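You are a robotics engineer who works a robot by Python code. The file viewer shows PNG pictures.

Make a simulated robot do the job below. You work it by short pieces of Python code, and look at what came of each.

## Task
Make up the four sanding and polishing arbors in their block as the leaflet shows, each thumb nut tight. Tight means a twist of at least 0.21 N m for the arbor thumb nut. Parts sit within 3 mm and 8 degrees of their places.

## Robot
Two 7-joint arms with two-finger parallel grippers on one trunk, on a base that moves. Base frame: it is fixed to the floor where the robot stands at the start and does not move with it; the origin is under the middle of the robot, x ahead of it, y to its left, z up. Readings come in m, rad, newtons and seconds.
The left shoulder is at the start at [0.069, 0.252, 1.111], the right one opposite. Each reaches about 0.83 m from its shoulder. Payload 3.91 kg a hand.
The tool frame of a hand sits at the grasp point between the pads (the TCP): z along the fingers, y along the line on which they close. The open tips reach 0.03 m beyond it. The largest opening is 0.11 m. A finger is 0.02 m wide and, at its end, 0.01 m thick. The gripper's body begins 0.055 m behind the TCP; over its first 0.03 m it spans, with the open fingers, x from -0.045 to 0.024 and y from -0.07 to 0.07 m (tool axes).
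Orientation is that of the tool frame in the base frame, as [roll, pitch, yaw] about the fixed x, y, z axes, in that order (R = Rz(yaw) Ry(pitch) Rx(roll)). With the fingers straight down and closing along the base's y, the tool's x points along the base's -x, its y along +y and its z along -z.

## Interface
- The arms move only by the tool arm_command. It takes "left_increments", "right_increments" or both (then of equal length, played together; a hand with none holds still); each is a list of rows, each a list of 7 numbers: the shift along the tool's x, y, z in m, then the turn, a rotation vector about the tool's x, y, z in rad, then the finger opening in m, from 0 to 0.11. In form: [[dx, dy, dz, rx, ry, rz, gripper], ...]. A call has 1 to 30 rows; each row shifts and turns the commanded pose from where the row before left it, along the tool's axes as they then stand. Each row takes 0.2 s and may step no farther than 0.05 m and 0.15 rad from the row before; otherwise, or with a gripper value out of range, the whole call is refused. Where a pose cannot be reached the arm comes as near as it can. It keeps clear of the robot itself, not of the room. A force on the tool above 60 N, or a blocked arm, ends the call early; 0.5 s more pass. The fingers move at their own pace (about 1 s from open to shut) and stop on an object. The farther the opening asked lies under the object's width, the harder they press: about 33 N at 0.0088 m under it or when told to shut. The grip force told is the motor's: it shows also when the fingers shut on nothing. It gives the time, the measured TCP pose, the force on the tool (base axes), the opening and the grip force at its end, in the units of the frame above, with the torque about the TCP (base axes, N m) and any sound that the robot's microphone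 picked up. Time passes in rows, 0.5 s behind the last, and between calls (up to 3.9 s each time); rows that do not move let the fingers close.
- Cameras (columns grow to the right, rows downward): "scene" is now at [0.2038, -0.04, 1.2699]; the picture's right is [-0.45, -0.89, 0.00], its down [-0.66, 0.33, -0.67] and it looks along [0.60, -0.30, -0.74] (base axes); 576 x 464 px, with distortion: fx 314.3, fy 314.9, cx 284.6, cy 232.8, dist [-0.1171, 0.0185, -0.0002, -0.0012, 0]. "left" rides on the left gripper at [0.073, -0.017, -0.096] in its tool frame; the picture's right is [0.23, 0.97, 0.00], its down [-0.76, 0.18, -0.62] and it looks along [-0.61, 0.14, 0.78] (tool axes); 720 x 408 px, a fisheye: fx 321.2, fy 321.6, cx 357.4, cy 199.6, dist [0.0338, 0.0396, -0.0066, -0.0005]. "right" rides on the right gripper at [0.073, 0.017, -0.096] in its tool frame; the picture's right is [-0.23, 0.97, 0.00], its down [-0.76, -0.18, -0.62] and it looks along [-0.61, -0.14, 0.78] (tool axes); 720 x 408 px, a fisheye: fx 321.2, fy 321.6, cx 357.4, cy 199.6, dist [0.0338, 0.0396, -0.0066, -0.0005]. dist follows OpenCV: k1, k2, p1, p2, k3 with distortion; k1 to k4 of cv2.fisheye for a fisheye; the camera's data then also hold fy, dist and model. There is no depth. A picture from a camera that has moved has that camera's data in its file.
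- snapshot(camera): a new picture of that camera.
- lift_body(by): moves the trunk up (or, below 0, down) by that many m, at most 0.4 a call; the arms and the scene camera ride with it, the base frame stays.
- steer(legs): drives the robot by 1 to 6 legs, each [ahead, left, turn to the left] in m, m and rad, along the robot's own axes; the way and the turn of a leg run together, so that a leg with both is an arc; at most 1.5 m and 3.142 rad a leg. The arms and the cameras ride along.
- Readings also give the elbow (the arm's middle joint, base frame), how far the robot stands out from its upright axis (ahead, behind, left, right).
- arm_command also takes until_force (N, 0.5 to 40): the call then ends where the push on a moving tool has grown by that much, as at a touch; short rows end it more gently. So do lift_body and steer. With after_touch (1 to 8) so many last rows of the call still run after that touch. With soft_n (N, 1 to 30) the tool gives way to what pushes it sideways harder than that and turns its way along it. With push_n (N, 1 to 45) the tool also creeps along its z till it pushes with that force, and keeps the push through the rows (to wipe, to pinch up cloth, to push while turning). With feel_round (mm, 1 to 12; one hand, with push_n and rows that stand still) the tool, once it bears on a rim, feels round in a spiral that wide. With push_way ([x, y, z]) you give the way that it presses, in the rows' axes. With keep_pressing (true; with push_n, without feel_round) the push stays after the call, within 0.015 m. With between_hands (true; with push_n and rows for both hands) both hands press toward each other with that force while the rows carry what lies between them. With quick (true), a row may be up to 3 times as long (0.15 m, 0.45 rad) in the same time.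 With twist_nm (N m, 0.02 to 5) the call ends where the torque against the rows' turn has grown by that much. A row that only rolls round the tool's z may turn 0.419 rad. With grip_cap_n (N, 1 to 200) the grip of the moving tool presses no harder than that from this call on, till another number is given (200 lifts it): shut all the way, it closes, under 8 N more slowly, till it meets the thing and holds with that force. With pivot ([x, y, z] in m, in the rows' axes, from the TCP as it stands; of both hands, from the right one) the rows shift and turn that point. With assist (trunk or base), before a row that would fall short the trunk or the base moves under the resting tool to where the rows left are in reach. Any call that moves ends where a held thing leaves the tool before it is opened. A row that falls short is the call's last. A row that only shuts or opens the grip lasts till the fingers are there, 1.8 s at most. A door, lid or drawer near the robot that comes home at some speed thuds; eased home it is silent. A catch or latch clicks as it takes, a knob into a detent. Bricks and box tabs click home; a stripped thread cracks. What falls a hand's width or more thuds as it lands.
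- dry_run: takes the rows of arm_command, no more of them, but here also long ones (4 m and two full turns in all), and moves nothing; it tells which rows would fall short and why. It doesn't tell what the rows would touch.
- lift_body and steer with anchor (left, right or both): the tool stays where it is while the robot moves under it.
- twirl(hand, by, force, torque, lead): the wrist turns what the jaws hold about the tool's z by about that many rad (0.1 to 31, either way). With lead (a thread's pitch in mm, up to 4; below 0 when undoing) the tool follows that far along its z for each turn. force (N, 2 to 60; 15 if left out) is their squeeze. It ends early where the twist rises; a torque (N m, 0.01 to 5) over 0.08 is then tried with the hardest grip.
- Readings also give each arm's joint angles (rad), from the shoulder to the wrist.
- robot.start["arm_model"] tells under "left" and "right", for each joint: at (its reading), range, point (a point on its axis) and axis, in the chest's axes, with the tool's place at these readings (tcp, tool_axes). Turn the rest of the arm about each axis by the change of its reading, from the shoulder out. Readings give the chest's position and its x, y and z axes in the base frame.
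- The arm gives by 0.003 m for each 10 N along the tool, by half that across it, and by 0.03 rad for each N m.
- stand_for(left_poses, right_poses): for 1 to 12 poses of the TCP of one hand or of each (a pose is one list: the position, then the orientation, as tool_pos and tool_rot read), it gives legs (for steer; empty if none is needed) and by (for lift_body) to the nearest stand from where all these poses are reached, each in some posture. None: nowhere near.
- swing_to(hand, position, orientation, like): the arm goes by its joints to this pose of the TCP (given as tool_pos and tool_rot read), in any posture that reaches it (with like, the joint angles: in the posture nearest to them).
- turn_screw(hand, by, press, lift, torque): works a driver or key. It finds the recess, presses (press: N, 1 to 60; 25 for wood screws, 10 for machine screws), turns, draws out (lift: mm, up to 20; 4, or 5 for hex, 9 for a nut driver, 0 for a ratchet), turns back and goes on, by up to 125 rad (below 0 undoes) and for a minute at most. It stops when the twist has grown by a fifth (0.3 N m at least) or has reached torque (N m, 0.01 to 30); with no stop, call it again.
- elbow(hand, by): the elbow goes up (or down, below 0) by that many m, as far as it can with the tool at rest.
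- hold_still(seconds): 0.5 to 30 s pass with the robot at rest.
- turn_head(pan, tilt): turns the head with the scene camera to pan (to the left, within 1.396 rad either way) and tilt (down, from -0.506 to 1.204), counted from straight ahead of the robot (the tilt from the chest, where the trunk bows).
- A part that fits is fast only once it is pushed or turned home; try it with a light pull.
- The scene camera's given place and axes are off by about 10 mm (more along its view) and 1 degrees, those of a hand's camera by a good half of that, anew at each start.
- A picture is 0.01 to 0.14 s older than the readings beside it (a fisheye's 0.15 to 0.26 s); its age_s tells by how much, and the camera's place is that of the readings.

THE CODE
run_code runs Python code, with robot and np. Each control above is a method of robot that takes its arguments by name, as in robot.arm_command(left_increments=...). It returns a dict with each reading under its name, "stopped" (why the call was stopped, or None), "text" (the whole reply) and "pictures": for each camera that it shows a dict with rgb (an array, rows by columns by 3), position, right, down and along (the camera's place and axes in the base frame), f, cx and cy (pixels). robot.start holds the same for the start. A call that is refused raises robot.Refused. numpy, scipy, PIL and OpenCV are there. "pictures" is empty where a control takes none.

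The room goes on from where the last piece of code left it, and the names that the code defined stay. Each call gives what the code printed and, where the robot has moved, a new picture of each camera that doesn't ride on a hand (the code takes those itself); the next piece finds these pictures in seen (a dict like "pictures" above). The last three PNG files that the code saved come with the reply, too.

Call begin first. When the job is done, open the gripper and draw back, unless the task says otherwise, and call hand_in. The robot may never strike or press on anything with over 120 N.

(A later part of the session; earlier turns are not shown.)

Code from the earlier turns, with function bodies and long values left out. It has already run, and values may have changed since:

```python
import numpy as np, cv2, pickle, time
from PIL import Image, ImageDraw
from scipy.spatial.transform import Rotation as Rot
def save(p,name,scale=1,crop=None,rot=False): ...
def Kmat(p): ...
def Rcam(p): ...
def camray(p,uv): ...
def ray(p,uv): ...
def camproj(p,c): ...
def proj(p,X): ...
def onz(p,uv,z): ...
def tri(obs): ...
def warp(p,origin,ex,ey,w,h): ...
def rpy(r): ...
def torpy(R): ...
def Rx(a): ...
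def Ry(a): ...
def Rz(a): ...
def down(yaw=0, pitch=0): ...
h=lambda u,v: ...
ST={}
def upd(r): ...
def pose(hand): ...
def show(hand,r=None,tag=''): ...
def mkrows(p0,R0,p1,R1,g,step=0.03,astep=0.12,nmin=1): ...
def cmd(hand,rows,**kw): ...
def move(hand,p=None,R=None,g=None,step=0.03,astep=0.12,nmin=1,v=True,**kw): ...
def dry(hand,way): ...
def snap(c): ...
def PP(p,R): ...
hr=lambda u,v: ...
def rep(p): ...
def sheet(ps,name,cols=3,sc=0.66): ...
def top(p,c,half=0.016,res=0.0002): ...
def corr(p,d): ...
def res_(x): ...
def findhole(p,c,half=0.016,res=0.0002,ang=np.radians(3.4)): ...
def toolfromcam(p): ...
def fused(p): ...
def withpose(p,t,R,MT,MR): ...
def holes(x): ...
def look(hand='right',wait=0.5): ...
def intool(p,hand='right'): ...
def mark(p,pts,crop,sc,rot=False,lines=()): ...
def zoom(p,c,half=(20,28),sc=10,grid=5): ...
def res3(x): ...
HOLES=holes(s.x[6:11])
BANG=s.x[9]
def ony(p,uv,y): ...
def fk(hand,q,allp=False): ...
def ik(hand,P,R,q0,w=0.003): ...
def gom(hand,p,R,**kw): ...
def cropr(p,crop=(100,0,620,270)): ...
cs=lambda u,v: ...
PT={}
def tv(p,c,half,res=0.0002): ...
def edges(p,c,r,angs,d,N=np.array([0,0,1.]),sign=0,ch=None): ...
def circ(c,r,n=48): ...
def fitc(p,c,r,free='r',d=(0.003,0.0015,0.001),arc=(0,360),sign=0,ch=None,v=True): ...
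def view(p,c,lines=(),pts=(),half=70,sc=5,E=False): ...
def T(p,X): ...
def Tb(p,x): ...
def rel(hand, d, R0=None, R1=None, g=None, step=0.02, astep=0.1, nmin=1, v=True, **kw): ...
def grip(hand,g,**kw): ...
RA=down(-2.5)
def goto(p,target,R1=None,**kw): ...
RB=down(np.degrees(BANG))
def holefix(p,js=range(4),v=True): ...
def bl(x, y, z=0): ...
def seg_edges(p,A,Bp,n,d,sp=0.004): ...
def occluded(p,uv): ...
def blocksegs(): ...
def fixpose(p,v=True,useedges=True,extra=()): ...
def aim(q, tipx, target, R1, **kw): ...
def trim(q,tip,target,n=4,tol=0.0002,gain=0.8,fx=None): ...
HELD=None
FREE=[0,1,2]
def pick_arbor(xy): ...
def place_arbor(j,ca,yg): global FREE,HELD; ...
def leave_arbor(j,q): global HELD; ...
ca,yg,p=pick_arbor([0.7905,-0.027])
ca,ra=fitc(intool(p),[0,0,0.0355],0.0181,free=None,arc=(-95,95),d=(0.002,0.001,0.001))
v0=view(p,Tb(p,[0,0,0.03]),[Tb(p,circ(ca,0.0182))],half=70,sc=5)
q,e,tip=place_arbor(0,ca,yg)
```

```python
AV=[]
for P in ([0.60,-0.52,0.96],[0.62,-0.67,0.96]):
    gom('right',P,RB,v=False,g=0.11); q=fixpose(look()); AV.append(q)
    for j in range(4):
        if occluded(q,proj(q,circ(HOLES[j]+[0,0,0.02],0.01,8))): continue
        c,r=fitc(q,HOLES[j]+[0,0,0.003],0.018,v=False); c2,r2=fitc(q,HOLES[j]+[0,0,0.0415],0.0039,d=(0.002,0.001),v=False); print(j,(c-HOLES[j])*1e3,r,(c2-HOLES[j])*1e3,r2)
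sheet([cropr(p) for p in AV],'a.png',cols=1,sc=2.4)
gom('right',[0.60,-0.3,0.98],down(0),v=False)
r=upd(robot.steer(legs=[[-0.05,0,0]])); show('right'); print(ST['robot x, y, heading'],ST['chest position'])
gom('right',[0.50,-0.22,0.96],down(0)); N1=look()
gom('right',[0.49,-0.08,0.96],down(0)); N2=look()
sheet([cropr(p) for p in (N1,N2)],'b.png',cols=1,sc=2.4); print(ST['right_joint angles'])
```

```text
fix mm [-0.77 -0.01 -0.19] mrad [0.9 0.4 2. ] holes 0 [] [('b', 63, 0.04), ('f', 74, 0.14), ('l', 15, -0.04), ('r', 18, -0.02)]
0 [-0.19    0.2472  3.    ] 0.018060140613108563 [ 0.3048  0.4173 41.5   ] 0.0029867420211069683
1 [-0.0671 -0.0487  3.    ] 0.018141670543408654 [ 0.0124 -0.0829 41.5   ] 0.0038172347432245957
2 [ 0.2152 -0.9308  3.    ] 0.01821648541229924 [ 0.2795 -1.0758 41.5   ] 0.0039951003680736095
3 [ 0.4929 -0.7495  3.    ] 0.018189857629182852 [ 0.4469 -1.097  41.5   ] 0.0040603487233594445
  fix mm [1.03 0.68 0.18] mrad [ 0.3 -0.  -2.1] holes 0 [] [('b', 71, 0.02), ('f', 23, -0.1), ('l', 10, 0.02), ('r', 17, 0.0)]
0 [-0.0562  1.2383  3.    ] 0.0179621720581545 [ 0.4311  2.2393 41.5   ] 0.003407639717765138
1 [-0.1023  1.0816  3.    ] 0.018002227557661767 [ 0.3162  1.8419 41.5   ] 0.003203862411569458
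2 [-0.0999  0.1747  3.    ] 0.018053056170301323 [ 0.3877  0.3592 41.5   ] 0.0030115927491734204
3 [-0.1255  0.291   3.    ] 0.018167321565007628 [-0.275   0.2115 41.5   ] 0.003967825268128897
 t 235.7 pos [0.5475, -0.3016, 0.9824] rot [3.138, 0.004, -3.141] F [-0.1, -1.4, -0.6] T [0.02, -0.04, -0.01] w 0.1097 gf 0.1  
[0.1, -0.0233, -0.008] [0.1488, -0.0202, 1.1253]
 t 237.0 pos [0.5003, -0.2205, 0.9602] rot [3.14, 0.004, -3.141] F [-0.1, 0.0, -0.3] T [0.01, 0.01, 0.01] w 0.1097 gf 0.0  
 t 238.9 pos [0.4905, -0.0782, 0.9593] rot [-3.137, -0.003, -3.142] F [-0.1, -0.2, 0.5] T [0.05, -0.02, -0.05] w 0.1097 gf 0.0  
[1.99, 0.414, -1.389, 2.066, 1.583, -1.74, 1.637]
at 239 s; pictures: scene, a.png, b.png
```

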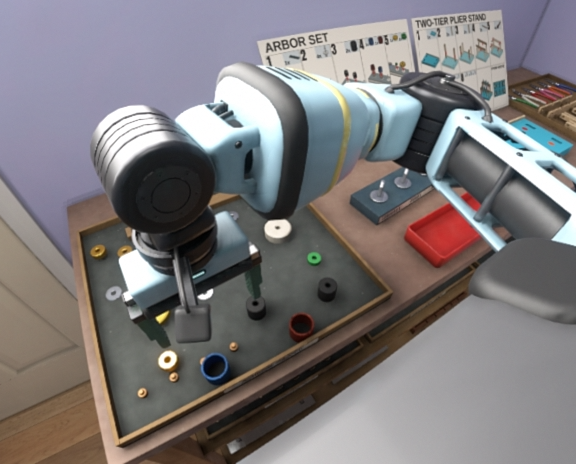

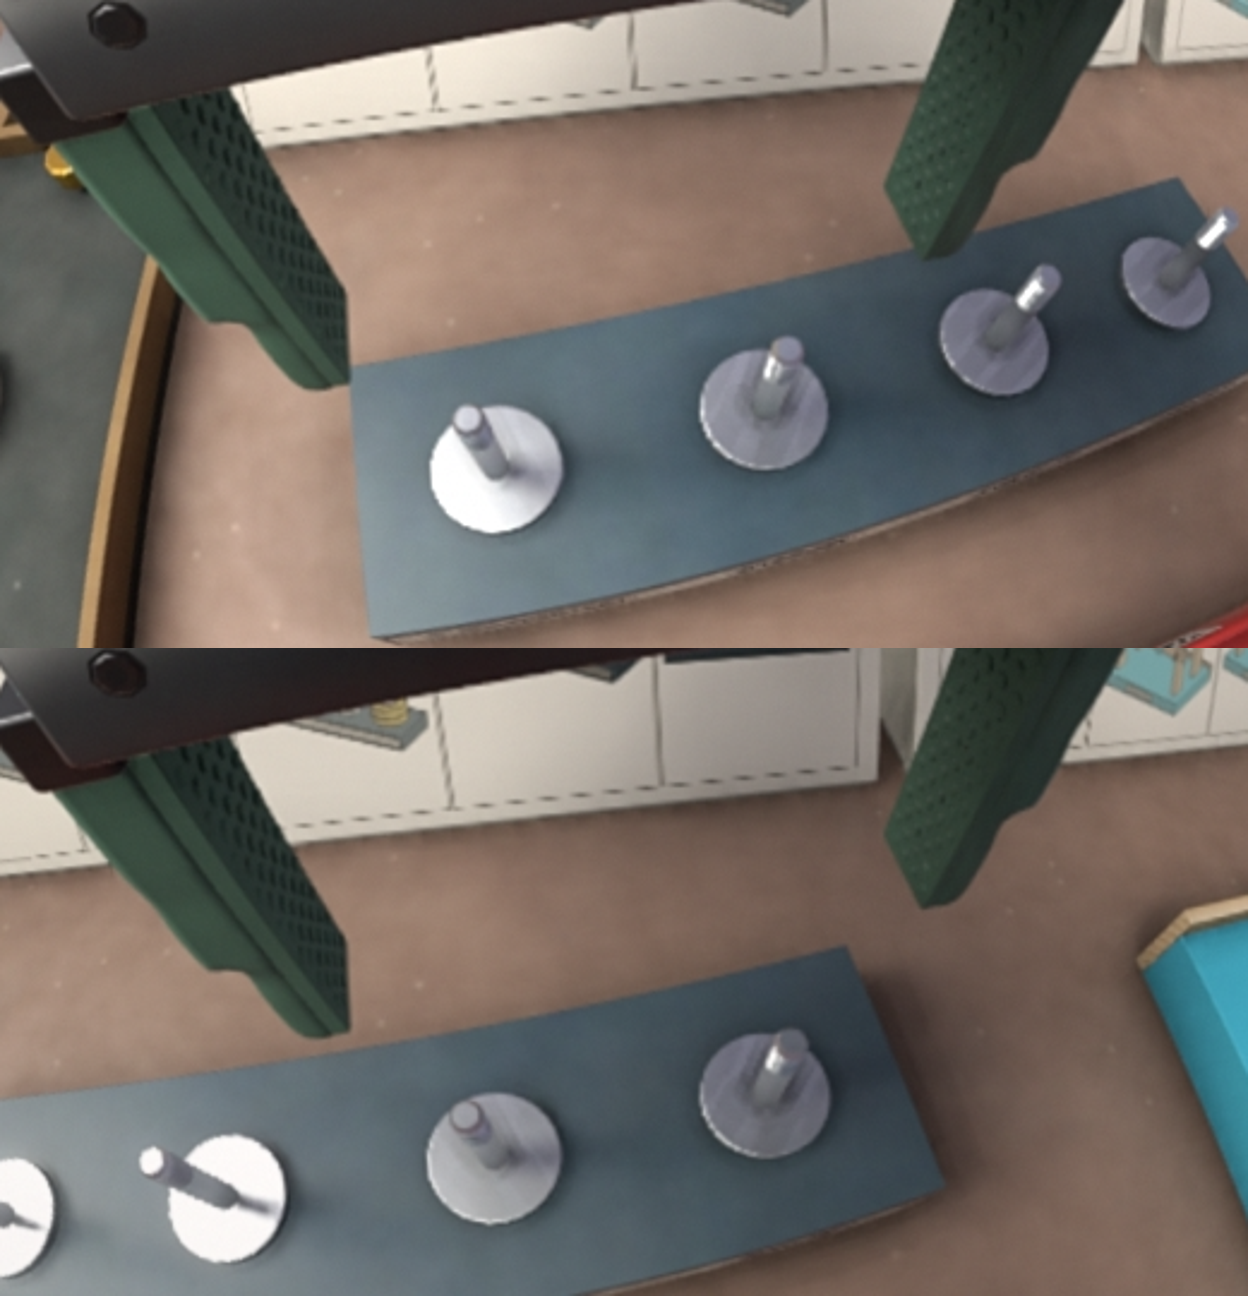

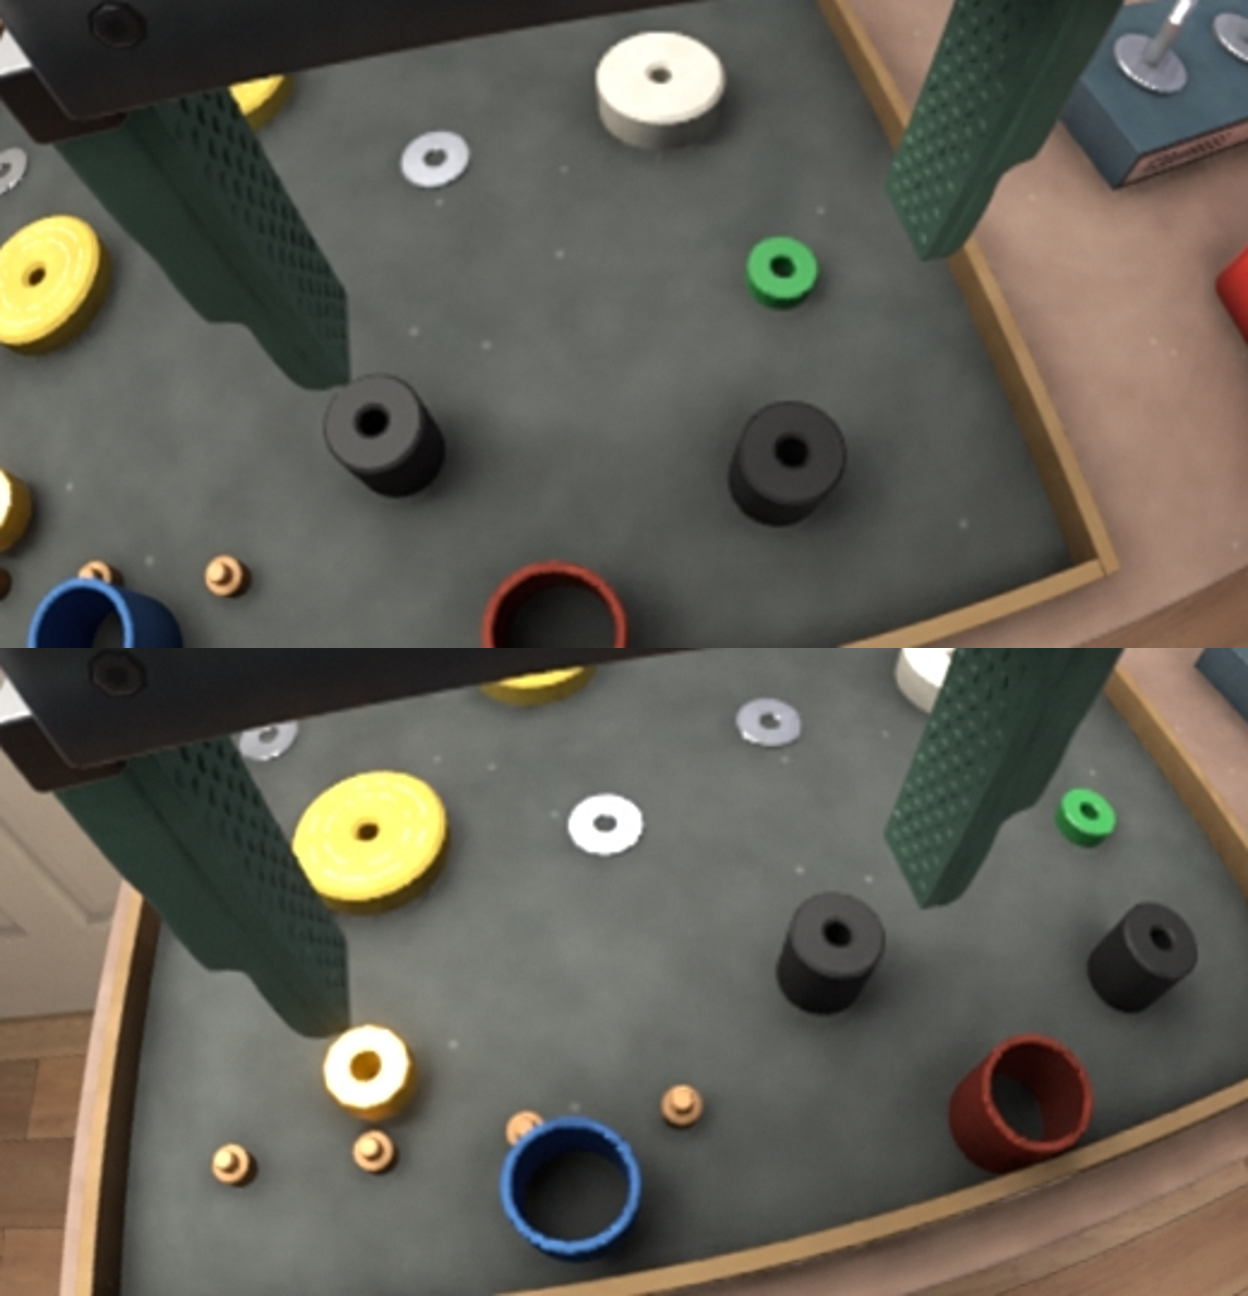

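```python
for k,o in {'drumR':[(N1,791,451),(N2,1161,937)],'drumL':[(N1,371,420),(N2,837,933)],'red':[(N1,554,630),(N2,1037,1093)],'blue':[(N1,82,638),(N2,570,1186)],'riv1':[(N1,219,573),(N2,682,1099)],'green':[(N1,783,266),(N2,1089,810)]}.items():
    X,e=tri([(p,cs(u,v) if v>648 else (619.5-u/2.4,269.5-v/2.4)) for p,u,v in o]); PT[k]=X; print(k,X,[x.tolist() for x in e])
for k,uv in {'riv2':(524,1131),'riv3':(374,1152),'riv4':(232,1165)}.items(): PT[k]=onz(N2,cs(*uv),0.833); print(k,PT[k])
PT['n_near']=onz(N2,cs(365,1066),0.8425); print(PT['n_near'])
print('tray front',onz(N2,cs(560,1285),0.845),onz(N2,cs(1230,1095),0.845))
def down_on(c,ro,rb,zs,R,g,dr=0.0015,zh=None,sign=0):
    c=np.array(c,float)
    gom('right',[c[0],c[1],zh or c[2]+0.06],R,v=False,g=g)
    for z in list(zs)+[None]:
        p=look(); co,r1=fitc(p,c,ro,d=(0.002,0.001,0.0008),v=False)
        cb,r2=fitc(p,co,rb,d=(0.0015,0.001),v=False)
        print('  outer',co,'%.4f'%r1,'bore',cb,'%.4f'%r2,'tool',T(p,co)*1e3,T(p,cb)*1e3,'F',ST['right_wrist_force'])
        assert abs(r1-ro)<dr
        c=co
        if z: goto(p,[c[0],c[1],z],R if z==zs[0] else None,step=0.006,v=False)
    return p,co,r1,cb,r2
gom('right',[0.49,-0.22,0.95],down(0),v=False)
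p,co,r1,cb,r2=down_on(PT['drumR'],0.0145,0.0045,[0.89,0.871],down(0),0.055)
Image.fromarray(view(p,co,[circ(co,r1),circ(cb,r2)],half=80,sc=6)).save('a.png')
```

```text
drumR [ 0.4816 -0.2589  0.8551] [[0.3, 0.8], [-0.3, -0.6]]
drumL [ 0.5152 -0.1476  0.8547] [[0.1, 0.2], [-0.1, -0.2]]
red [ 0.4501 -0.188   0.8525] [[0.0, 0.0], [-0.0, -0.0]]
blue [ 0.4619 -0.0547  0.852 ] [[-0.1, -0.5], [0.1, 0.5]]
riv1 [ 0.4819 -0.0909  0.8364] [[0.2, 1.0], [-0.3, -1.0]]
green [ 0.5485 -0.2828  0.835 ] [[0.2, 0.6], [-0.2, -0.5]]
riv2 [ 0.4842 -0.0442  0.833 ]
riv3 [0.4855 0.0009 0.833 ]
riv4 [0.4874 0.0466 0.833 ]
[ 0.5093 -0.0011  0.8425]
tray front [ 0.4377 -0.0468  0.845 ] [ 0.4257 -0.2607  0.845 ]
  outer [ 0.4815 -0.2585  0.8551] 0.0149 bore [ 0.4819 -0.258   0.8551] 0.0048 tool [-0.4114 -0.1798 58.9905] [-0.8278  0.2954 58.9916] F [1.1, 0.0, 0.8]
  outer [ 0.4815 -0.2591  0.8551] 0.0149 bore [ 0.482  -0.2586  0.8551] 0.0049 tool [ 1.9869  0.1323 34.7942] [ 1.4427  0.6682 34.7978] F [-0.4, -1.1, 0.5]
  outer [ 0.481  -0.259   0.8551] 0.0149 bore [ 0.4809 -0.2588  0.8551] 0.0043 tool [-0.463  -0.5911 16.5931] [-0.3707 -0.4366 16.5942] F [-0.3, 0.0, 0.1]
at 246 s; pictures: scene, a.png
```

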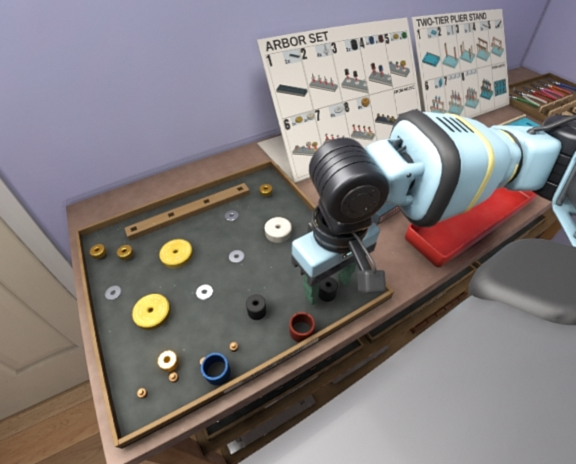

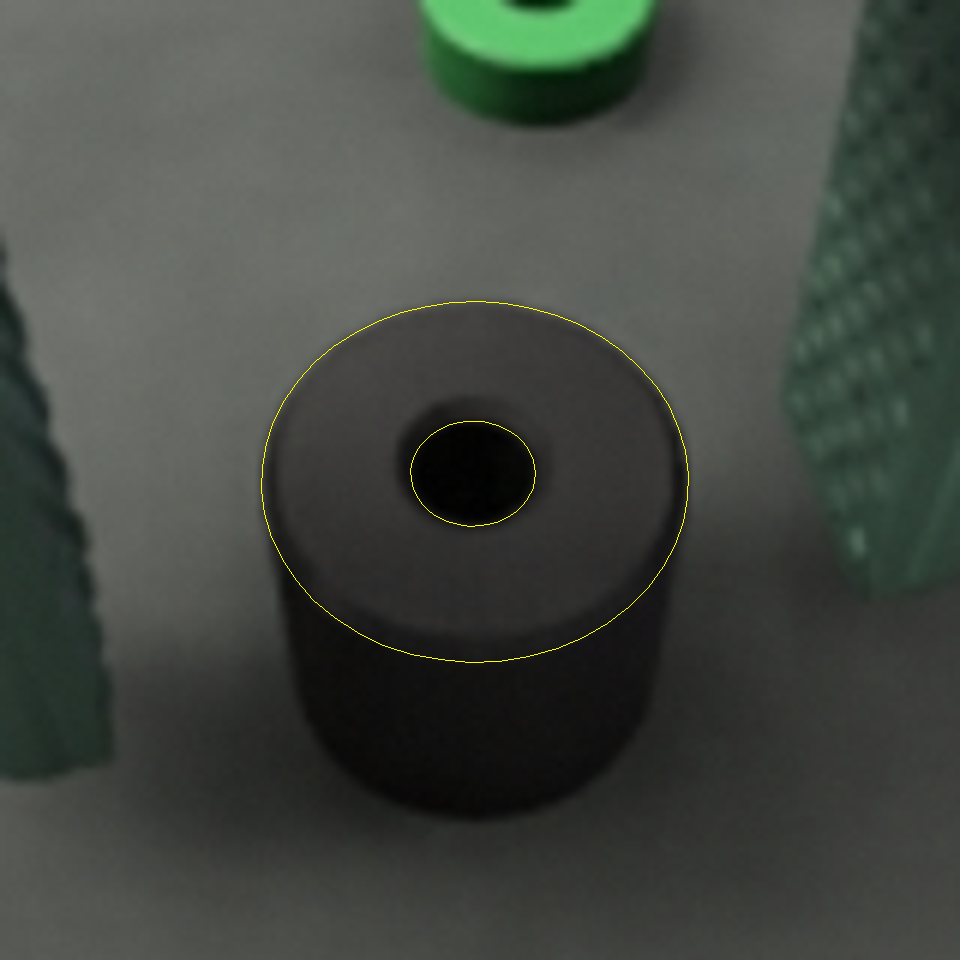

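```python
def take(p,co,ro,rb,cap=20,lift=0.06):
    global HELD
    zt=T(p,co)[2]; c0=T(p,co)
    grip('right',2*ro+0.008); grip('right',0.0,grip_cap_n=cap)
    rel('right',[0,0,0.01],p['T'][1],step=0.003,v=False); rel('right',[0,0,lift-0.01],p['T'][1],step=0.015)
    p2=look(); q=intool(p2)
    cb,r2=fitc(q,[c0[0],0,zt],rb,d=(0.0015,0.001)); ci,r1=fitc(q,cb,ro,free=None,arc=[(-55,55),(130,230)],d=(0.0012,0.0008))
    return p2,ci,cb,view(q,ci,[circ(ci,r1),circ(cb,r2)],half=80,sc=4.4)
p2,ci,cb,v0=take(p,co,0.0149,0.0043)
HELD=(0.015,0.015,0.046)
def over(j,z,R):
    t=pose('right')[0]
    gom('right',[t[0],t[1],0.97],R,v=False)
    gom('right',[HOLES[j][0],HOLES[j][1],0.97],R,v=False)
    if z!=0.97: gom('right',[HOLES[j][0],HOLES[j][1],z],R,v=False)
    return fixpose(look())
q=over(0,0.97,RB)
sheet([v0,view(q,HOLES[0]+[0,0,0.05],[circ(HOLES[0]+[0,0,0.0425],0.003),circ(HOLES[0]+[0,0,0.0035],0.018)],half=80,sc=4.4)],'a.png',cols=2,sc=1)
```

```text
grip t 246.6 pos [0.4795, -0.2587, 0.8716] rot [-3.138, 0.003, -3.138] F [0.1, 0.2, 0.6] T [0.0, 0.01, -0.02] w 0.0373 gf 0.1  
grip t 247.4 pos [0.4812, -0.2573, 0.8713] rot [-3.138, 0.003, -3.14] F [0.1, 0.5, -0.4] T [-0.04, 0.02, 0.01] w 0.0289 gf 19.0  
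 t 249.7 pos [0.4804, -0.2583, 0.9314] rot [-3.138, 0.003, -3.14] F [0.2, 1.1, 1.1] T [0.03, 0.02, 0.01] w 0.0289 gf 18.1  
  circle [-0.0003  0.0003  0.0166] r 0.0044 inl 75 / 90 rms 0.12 mm
  circle [-0.0003  0.0001  0.0166] r 0.0149 inl 38 / 53 rms 0.10 mm
  fix mm [-0.38 -0.24  0.22] mrad [-0.7  0.7  2.4] holes 0 [] [('b', 48, 0.09), ('f', 74, 0.25), ('l', 18, -0.04), ('r', 18, -0.04)]
at 254 s; pictures: scene, a.png
```

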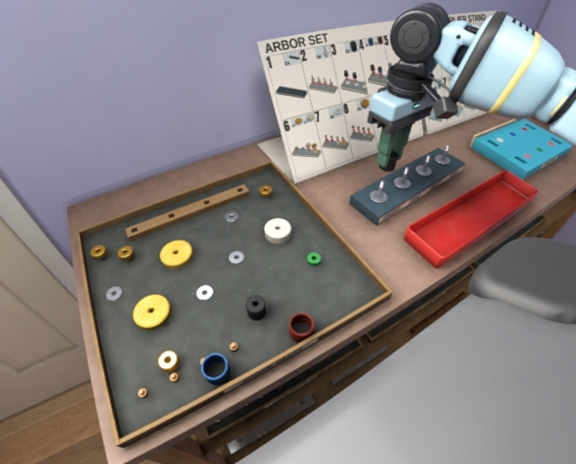

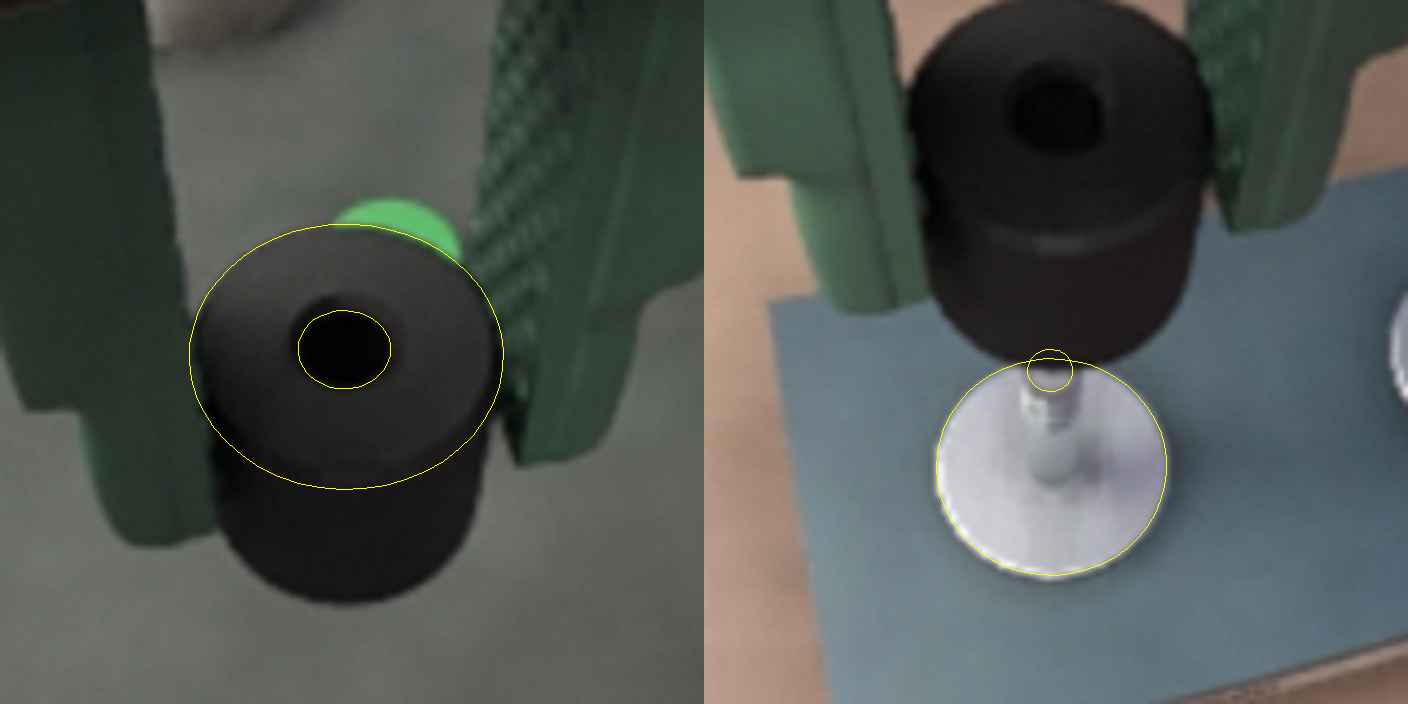

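```python
STUD=[H+[0,0,0.0427] for H in HOLES]
def putdown(j,q,tip,depth,R,f=5,tol=0.0006,gap=0.003,tgt=None):
    tgt=STUD[j] if tgt is None else tgt
    aim(q,tip,tgt+[0,0,gap+0.01],R,step=0.008,v=False)
    q=fixpose(look(),v=False); aim(q,tip,tgt+[0,0,gap],q['T'][1],step=0.005,v=False)
    q=fixpose(look()); print('  err',(Tb(q,tip)-tgt)*1e3,Rot.from_matrix(q['T'][1]@R.T).as_rotvec())
    q=trim(q,tip,tgt+[0,0,gap],n=3,tol=tol,gain=0.8)
    q0=q
    r=rel('right',[0,0,-(gap+depth+0.003)],q['T'][1],step=0.002,until_force=f)
    q=fixpose(look()); e=(Tb(q,tip)-tgt); print('  end',e*1e3); show('right')
    return q,e,q0
tip=np.array([ci[0],ci[1],ci[2]+0.029])
q,e,q0=putdown(0,q,tip,0.039,RB)
sheet([view(q0,HOLES[0]+[0,0,0.04],[circ(HOLES[0]+[0,0,0.0035],0.018)],half=80,sc=4.4),view(q,HOLES[0]+[0,0,0.02],[circ(HOLES[0]+[0,0,0.0035],0.018)],half=80,sc=4.4)],'a.png',cols=2,sc=1)
```

```text
fix mm [-0.    0.44 -0.07] mrad [-1.6  1.7 -2.2] holes 0 [] [('b', 46, 0.28), ('f', 75, 0.17), ('l', 15, -0.17), ('r', 18, -0.22)]
  err [-0.0304  0.3929  3.3554] [ 0.002   0.0028 -0.0028]
 t 261.6 pos [0.5953, -0.4798, 0.8982] rot [3.137, -0.001, -3.087] F [0.0, -0.7, 0.8] T [0.0, 0.0, 0.02] w 0.0289 gf 18.1 STOP:stopped in row 23 (right hand): the force on the tool changed by as much as was asked; the commanded pose now lies on the row's line, as far along as the tool got 
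  fix mm [ 0.24  0.63 -0.86] mrad [-0.2  0.6 -0.9] holes 0 [] [('b', 46, 0.06), ('f', 68, 0.01), ('l', 12, -0.03), ('r', 10, -2.49)]
  end [  0.9057   0.2473 -39.3109]
 t 262.1 pos [0.5953, -0.4798, 0.8982] rot [3.139, -0.001, -3.087] F [0.2, -1.0, 0.2] T [-0.04, 0.02, 0.02] w 0.0289 gf 18.7
at 262 s; pictures: scene, a.png
```

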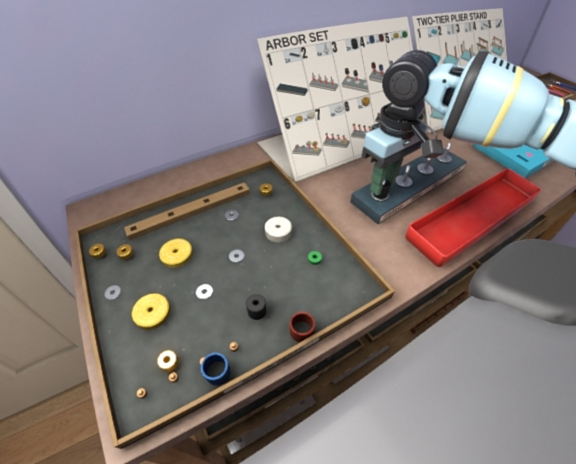

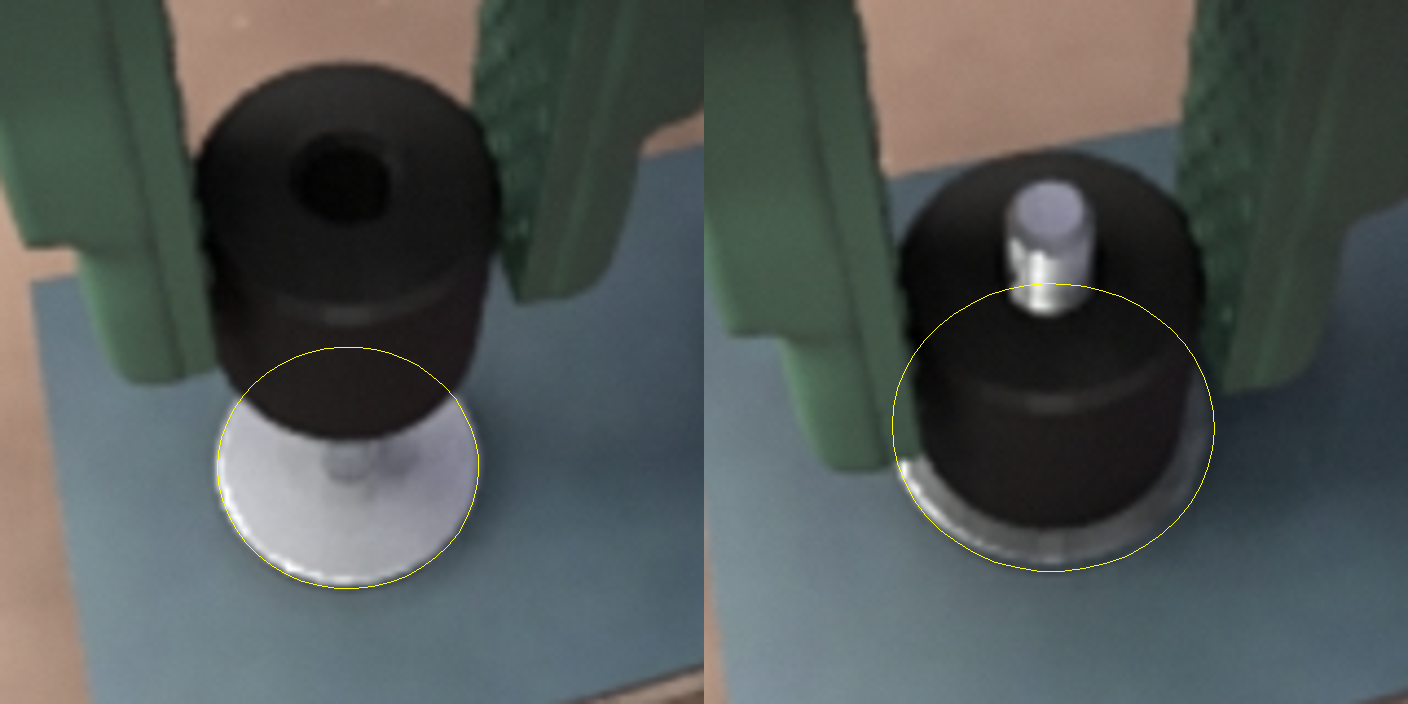

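```python
def release(q,g,up=0.05):
    global HELD
    grip('right',g); HELD=None
    rel('right',[0,0,up],q['T'][1],step=0.012,v=False)
def totray(xy,R,g):
    t=pose('right')[0]
    gom('right',[t[0],t[1],max(t[2],0.965)],pose('right')[1],v=False)
    gom('right',[xy[0],xy[1],0.96],R,v=False,g=g)
release(q,0.05)
totray(PT['drumL'],down(0),0.055)
p,co,r1,cb,r2=down_on(PT['drumL'],0.0149,0.0045,[0.89,0.871],down(0),0.055)
p2,ci,cb,v0=take(p,co,0.0149,0.0043)
HELD=(0.015,0.015,0.046)
q=over(1,0.97,RB)
tip=np.array([ci[0],ci[1],ci[2]+0.029])
q,e,q0=putdown(1,q,tip,0.039,RB)
sheet([view(q0,HOLES[1]+[0,0,0.04],[circ(HOLES[1]+[0,0,0.0035],0.018)],half=80,sc=4.4),view(q,HOLES[1]+[0,0,0.02],[circ(HOLES[1]+[0,0,0.0035],0.018)],half=80,sc=4.4)],'a.png',cols=2,sc=1)
```

```text
grip t 262.8 pos [0.5953, -0.4797, 0.8982] rot [3.139, -0.001, -3.087] F [0.4, 0.1, -1.1] T [-0.01, 0.06, -0.01] w 0.0497 gf 0.0  
  outer [ 0.516  -0.1467  0.8547] 0.0143 bore [ 0.5159 -0.1463  0.8547] 0.0052 tool [-0.4009  0.5613 60.2982] [-0.2087  0.922  60.2982] F [0.9, -0.8, -0.2]
  outer [ 0.5159 -0.1467  0.8547] 0.0142 bore [ 0.5149 -0.1461  0.8547] 0.0045 tool [-0.2388 -1.6204 34.0505] [ 0.7653 -0.9971 34.0488] F [-1.1, 0.5, -0.5]
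  outer [ 0.516  -0.1474  0.8547] 0.0141 bore [ 0.5149 -0.147   0.8547] 0.0044 tool [ 0.1416  0.3766 16.5982] [ 1.2109  0.8226 16.5969] F [0.1, 0.6, -1.3]
grip t 272.9 pos [0.5159, -0.148, 0.8708] rot [3.139, 0.003, -3.139] F [0.5, -0.5, -1.1] T [-0.03, 0.04, -0.02] w 0.0375 gf 0.1  
grip t 273.8 pos [0.5159, -0.148, 0.8708] rot [3.139, 0.003, -3.139] F [-0.1, 0.3, 1.3] T [0.01, -0.01, -0.04] w 0.0293 gf 19.6  
 t 276.1 pos [0.5159, -0.1474, 0.9321] rot [3.139, 0.003, -3.139] F [-0.8, -0.1, -0.6] T [-0.01, 0.01, 0.0] w 0.0291 gf 19.2  
  circle [0.0001 0.0001 0.0166] r 0.0052 inl 74 / 90 rms 0.12 mm
  circle [ 0.0011 -0.      0.0166] r 0.0149 inl 42 / 53 rms 0.08 mm
  fix mm [-0.25  0.18 -0.06] mrad [0.9 0.2 3.2] holes 0 [] [('b', 46, 0.0), ('f', 73, 0.06), ('l', 18, 0.01), ('r', 17, 0.0)]
  fix mm [-0.11  0.07  0.77] mrad [0.8 0.5 2.9] holes 0 [] [('b', 44, 0.03), ('f', 74, 0.1), ('l', 18, -0.1), ('r', 18, -0.03)]
  err [1.4429 0.5968 2.363 ] [-0.0004  0.0004  0.0015]
  err mm [0.026  0.1026 0.4119] rot [-0.      0.001   0.0582]
 t 290.1 pos [0.5991, -0.5552, 0.8979] rot [-3.14, 0.002, -3.087] F [-1.3, 0.0, 1.0] T [-0.01, -0.01, -0.01] w 0.0291 gf 19.1 STOP:stopped in row 23 (right hand): the force on the tool changed by as much as was asked; the commanded pose now lies on the row's line, as far along as the tool got 
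  fix mm [-0.15  0.59 -0.33] mrad [0.8 1.1 3.2] holes 0 [] [('b', 44, 0.03), ('f', 63, 0.48), ('l', 18, -0.1), ('r', 18, -0.01)]
  end [ -0.6983   0.1042 -38.1691]
 t 290.6 pos [0.5992, -0.5552, 0.8979] rot [-3.14, 0.001, -3.087] F [-0.5, -0.8, 0.5] T [0.01, 0.05, -0.02] w 0.0291 gf 19.0
at 291 s; pictures: scene, a.png
```

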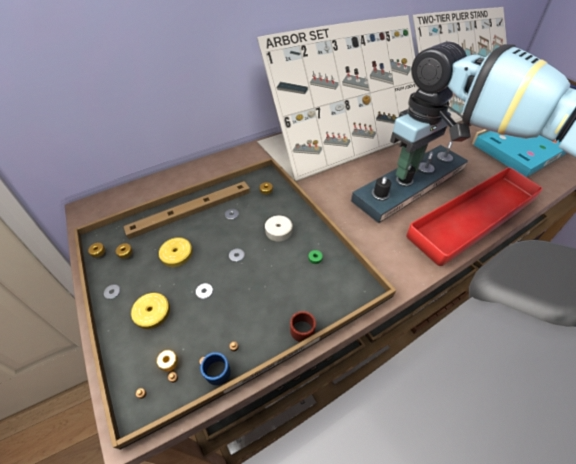

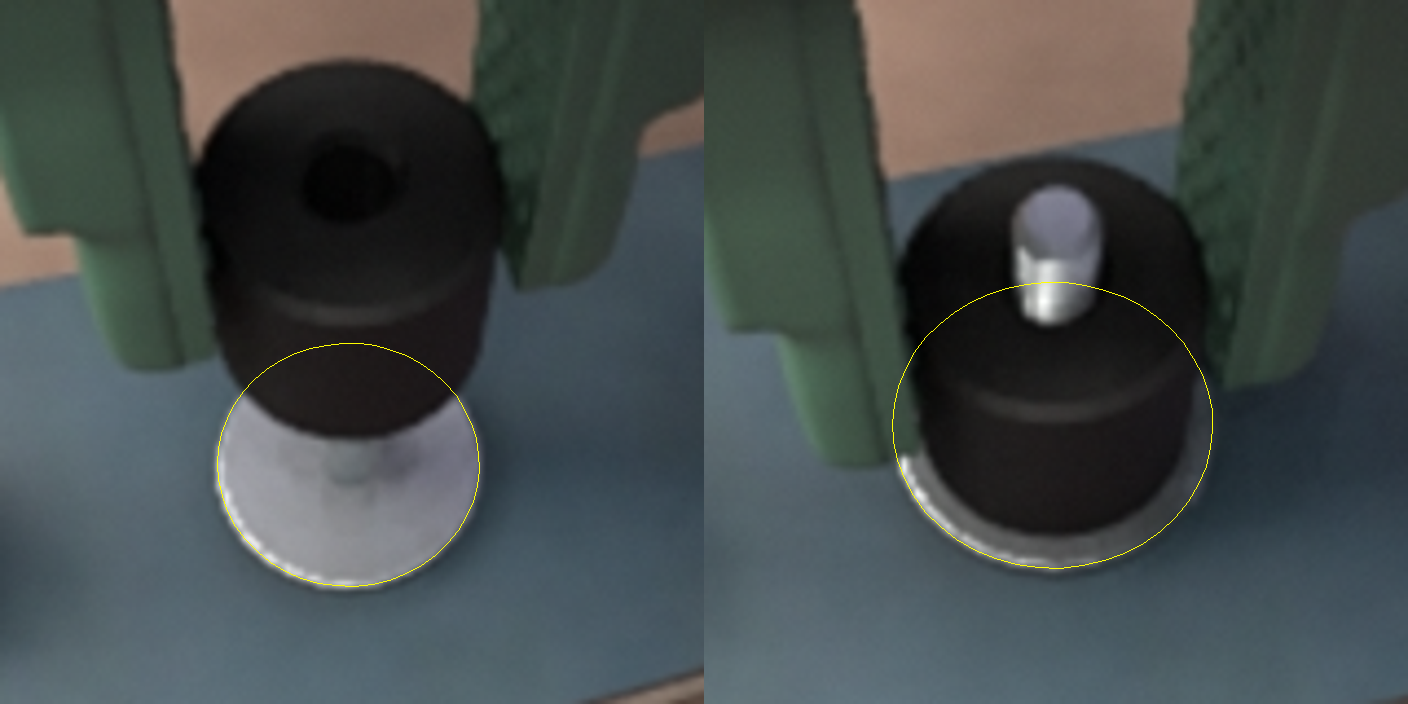

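```python
release(q,0.05)
gom('right',[0.60,-0.52,0.95],RB,g=0.11,v=False); q=fixpose(look()); DR=[]
for j in(0,1):
    c,r=fitc(q,HOLES[j]+[0,0,0.0328],0.0149,free=None,arc=(-100,100),d=(0.001,0.0008)); c2,r2=fitc(q,STUD[j],0.003,d=(0.0007,0.0006)); print((c-HOLES[j])*1e3,(c2-HOLES[j])*1e3); DR.append(c)
v1=view(q,HOLES[0]+[0,-0.038,0.03],[circ(c,0.0149) for c in DR],half=110,sc=3.2)
totray(PT['red'],down(0),0.055)
p,co,r1,cb,r2=down_on(PT['red']+[0,0,0.001],0.0175,0.0153,[0.89,0.871],down(0),0.055)
sheet([v1,view(p,co,[circ(co,r1),circ(cb,r2)],half=80,sc=4.4)],'a.png',cols=2,sc=1)
```

```text
grip t 291.1 pos [0.5989, -0.5556, 0.8978] rot [3.138, 0.003, -3.085] F [-0.7, 0.4, -0.2] T [0.01, 0.02, 0.01] w 0.05 gf 0.1  
  fix mm [-0.88 -0.06  0.48] mrad [0.1 0.4 3.2] holes 0 [] [('b', 60, 0.01), ('f', 73, 0.15), ('l', 14, -0.04), ('r', 18, -0.01)]
  circle [ 0.5939 -0.4786  0.8804] r 0.0149 inl 48 / 50 rms 0.08 mm
  circle [ 0.5944 -0.4785  0.8903] r 0.0031 inl 90 / 90 rms 0.06 mm
[-0.0845  0.0029 32.8   ] [ 0.403  0.088 42.7  ]
  circle [ 0.5979 -0.5543  0.8804] r 0.0149 inl 47 / 50 rms 0.09 mm
  circle [ 0.5986 -0.5544  0.8903] r 0.0033 inl 77 / 90 rms 0.12 mm
[-0.363   0.0393 32.8   ] [ 0.3022 -0.056  42.7   ]
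  outer [ 0.4505 -0.1886  0.8535] 0.0165 bore [ 0.4503 -0.1872  0.8535] 0.0154 tool [-0.1653 -0.9179 60.7706] [-0.0385  0.4909 60.7704] F [-0.7, -0.6, 0.3]
  outer [ 0.4504 -0.1883  0.8535] 0.0167 bore [ 0.45   -0.1869  0.8535] 0.0154 tool [-0.3352 -0.0342 38.9594] [-0.0147  1.434  38.9698] F [0.4, 0.2, 0.1]
  outer [ 0.4508 -0.1888  0.8535] 0.0166 bore [ 0.4508 -0.1874  0.8535] 0.0154 tool [-0.1283 -0.146  17.4046] [-0.1061  1.3161 17.4177] F [-0.1, -0.3, -0.4]
at 302 s; pictures: scene, a.png
```

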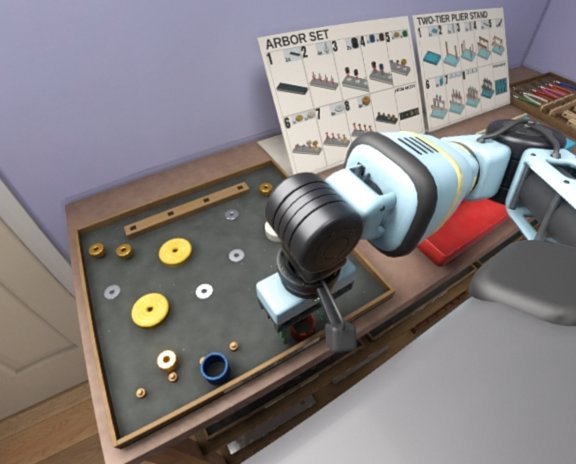

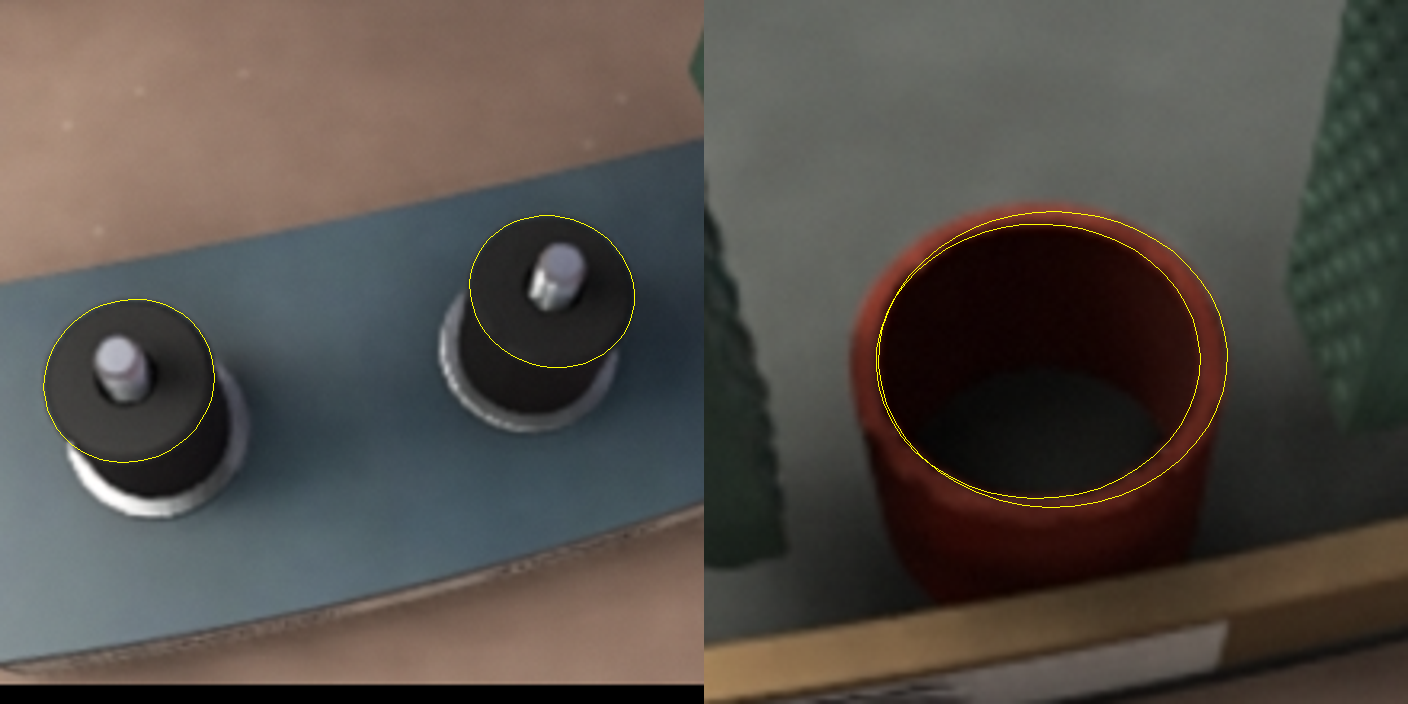

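```python
rel('right',[0,0.0013,0],p['T'][1],v=False)
p=look(); cb,r2=fitc(p,cb,0.0154,d=(0.001,0.0008),sign=1); print(T(p,cb))
cbot,rbot=fitc(p,[cb[0],cb[1],0.8265],0.0154,free='z',arc=(-45,45),d=(0.002,0.001)); print(cbot)
def take_sleeve(p,cb,cap=12):
    c0=T(p,cb)
    grip('right',0.042); grip('right',0.0,grip_cap_n=cap)
    rel('right',[0,0,0.01],p['T'][1],step=0.003,v=False); rel('right',[0,0,0.05],p['T'][1],step=0.015)
    p2=look(); q=intool(p2)
    ci,r2=fitc(q,[c0[0],0,c0[2]],0.0154,d=(0.001,0.0008),sign=1)
    return ci,view(q,ci,[circ(ci,r2),circ(ci+[0,0,0.028],r2),circ(ci+[0,0,0.028],0.0178)],half=80,sc=4.4)
ci,v0=take_sleeve(p,cb)
HELD=(0.018,0.016,0.046)
q=over(0,0.97,RB)
sheet([v0,view(q,HOLES[0]+[0,0,0.05],[circ(DR[0],0.0149),Tb(q,circ(ci+[0,0,0.028],0.0154))],half=80,sc=4.4)],'a.png',cols=2,sc=1)
```

```text
circle [ 0.4508 -0.1875  0.8535] r 0.0155 inl 87 / 90 rms 0.13 mm
[-0.0006  0.      0.0176]
  circle [ 0.4479 -0.1871  0.8303] r 0.0154 inl 20 / 23 rms 0.14 mm
[ 0.4479 -0.1871  0.8303]
grip t 303.9 pos [0.4506, -0.1883, 0.8709] rot [3.133, 0.001, 3.138] F [0.3, 0.2, -0.4] T [-0.03, 0.0, -0.02] w 0.0436 gf 0.1  
grip t 305.2 pos [0.4506, -0.1882, 0.8709] rot [3.133, 0.001, 3.138] F [0.9, -0.1, 0.3] T [-0.02, 0.0, -0.04] w 0.035 gf 10.0  
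 t 307.7 pos [0.451, -0.1862, 0.9299] rot [3.14, -0.001, 3.14] F [0.3, 0.4, -0.2] T [0.03, 0.0, 0.0] w 0.035 gf 9.6  
  circle [-0.0008  0.0001  0.0176] r 0.0155 inl 54 / 90 rms 0.15 mm
  fix mm [ 0.99 -0.08 -0.28] mrad [-1.1  1.4 -2.3] holes 0 [] [('b', 46, 0.25), ('f', 73, 0.17), ('l', 17, -0.11), ('r', 18, -0.15)]
at 312 s; pictures: scene, a.png
```

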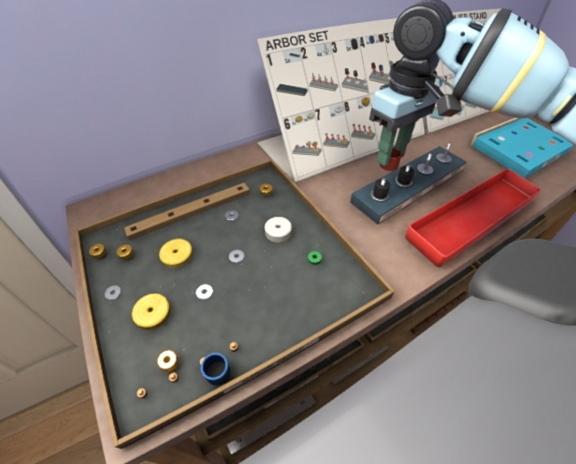

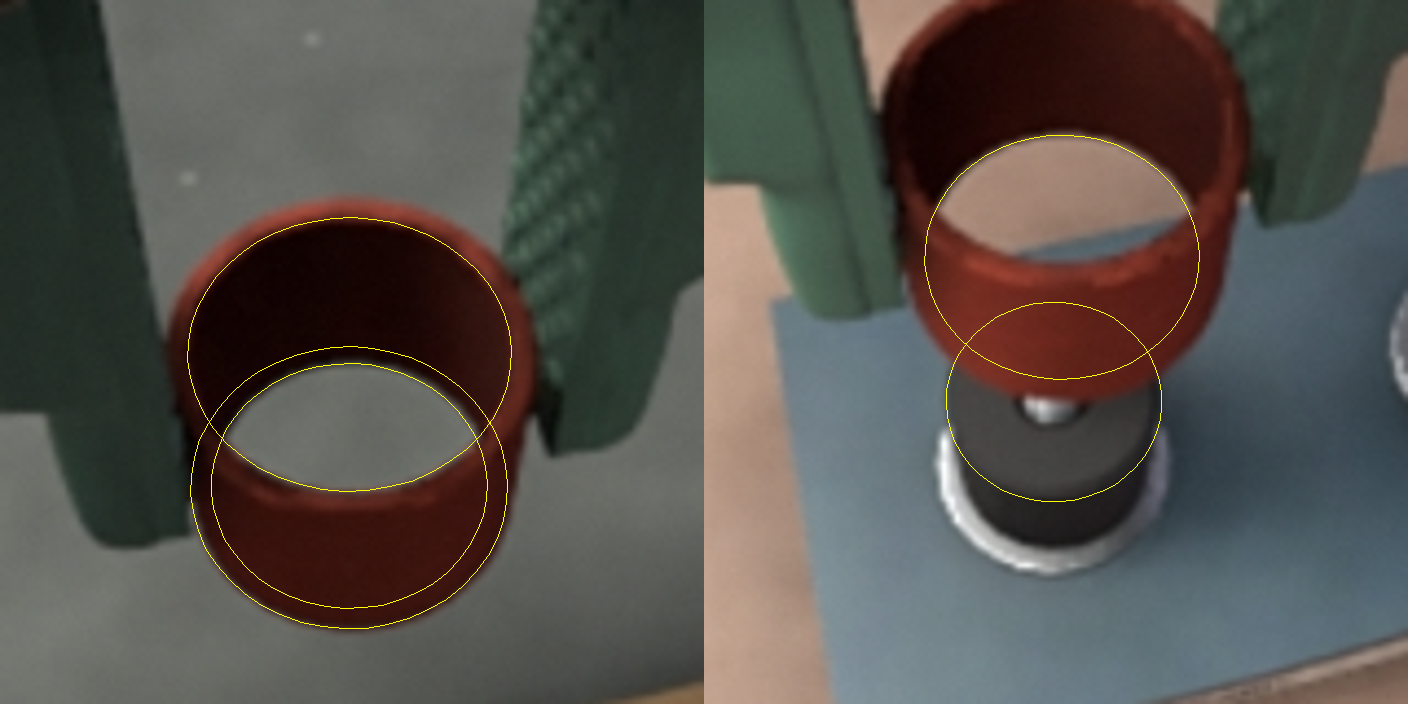

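```python
tip=ci+[0,0,0.028]
q,e,q0=putdown(0,q,tip,0.030,RB,tgt=HOLES[0]+[0,0,0.0338],tol=0.0005)
sheet([view(q0,HOLES[0]+[0,0,0.04],[circ(HOLES[0]+[0,0,0.0035],0.018)],half=80,sc=4.4),view(q,HOLES[0]+[0,0,0.02],[],half=80,sc=4.4)],'a.png',cols=2,sc=1)
```

```text
fix mm [ 0.83  0.35 -0.19] mrad [-1.6  1.7 -2.4] holes 0 [] [('b', 45, 0.29), ('f', 76, 0.13), ('l', 13, -0.19), ('r', 16, -0.13)]
  err [-0.5777  0.6597  3.0313] [-0.0002 -0.0007  0.0044]
  err mm [-0.4951  0.8558  0.0876] rot [-0.0005 -0.0017  0.0612]
  err mm [0.3425 0.1225 0.2562] rot [0.0003 0.0003 0.0609]
 t 321.2 pos [0.5923, -0.4796, 0.896] rot [3.14, 0.001, -3.079] F [1.0, -0.6, -0.3] T [-0.01, 0.0, -0.02] w 0.035 gf 9.9 STOP:stopped in row 18 (right hand): the force on the tool changed by as much as was asked; the commanded pose now lies on the row's line, as far along as the tool got 
  fix mm [ 1.14  0.14 -0.45] mrad [ 0.1  0.1 -1.1] holes 0 [] [('b', 45, 0.0), ('f', 67, 0.01), ('l', 11, 0.01)]
  end [  0.712    0.0453 -31.1197]
 t 321.8 pos [0.5923, -0.4795, 0.8961] rot [3.139, 0.005, -3.077] F [-0.1, -0.2, 0.7] T [0.0, -0.02, 0.0] w 0.035 gf 10.3
at 322 s; pictures: scene, a.png
```

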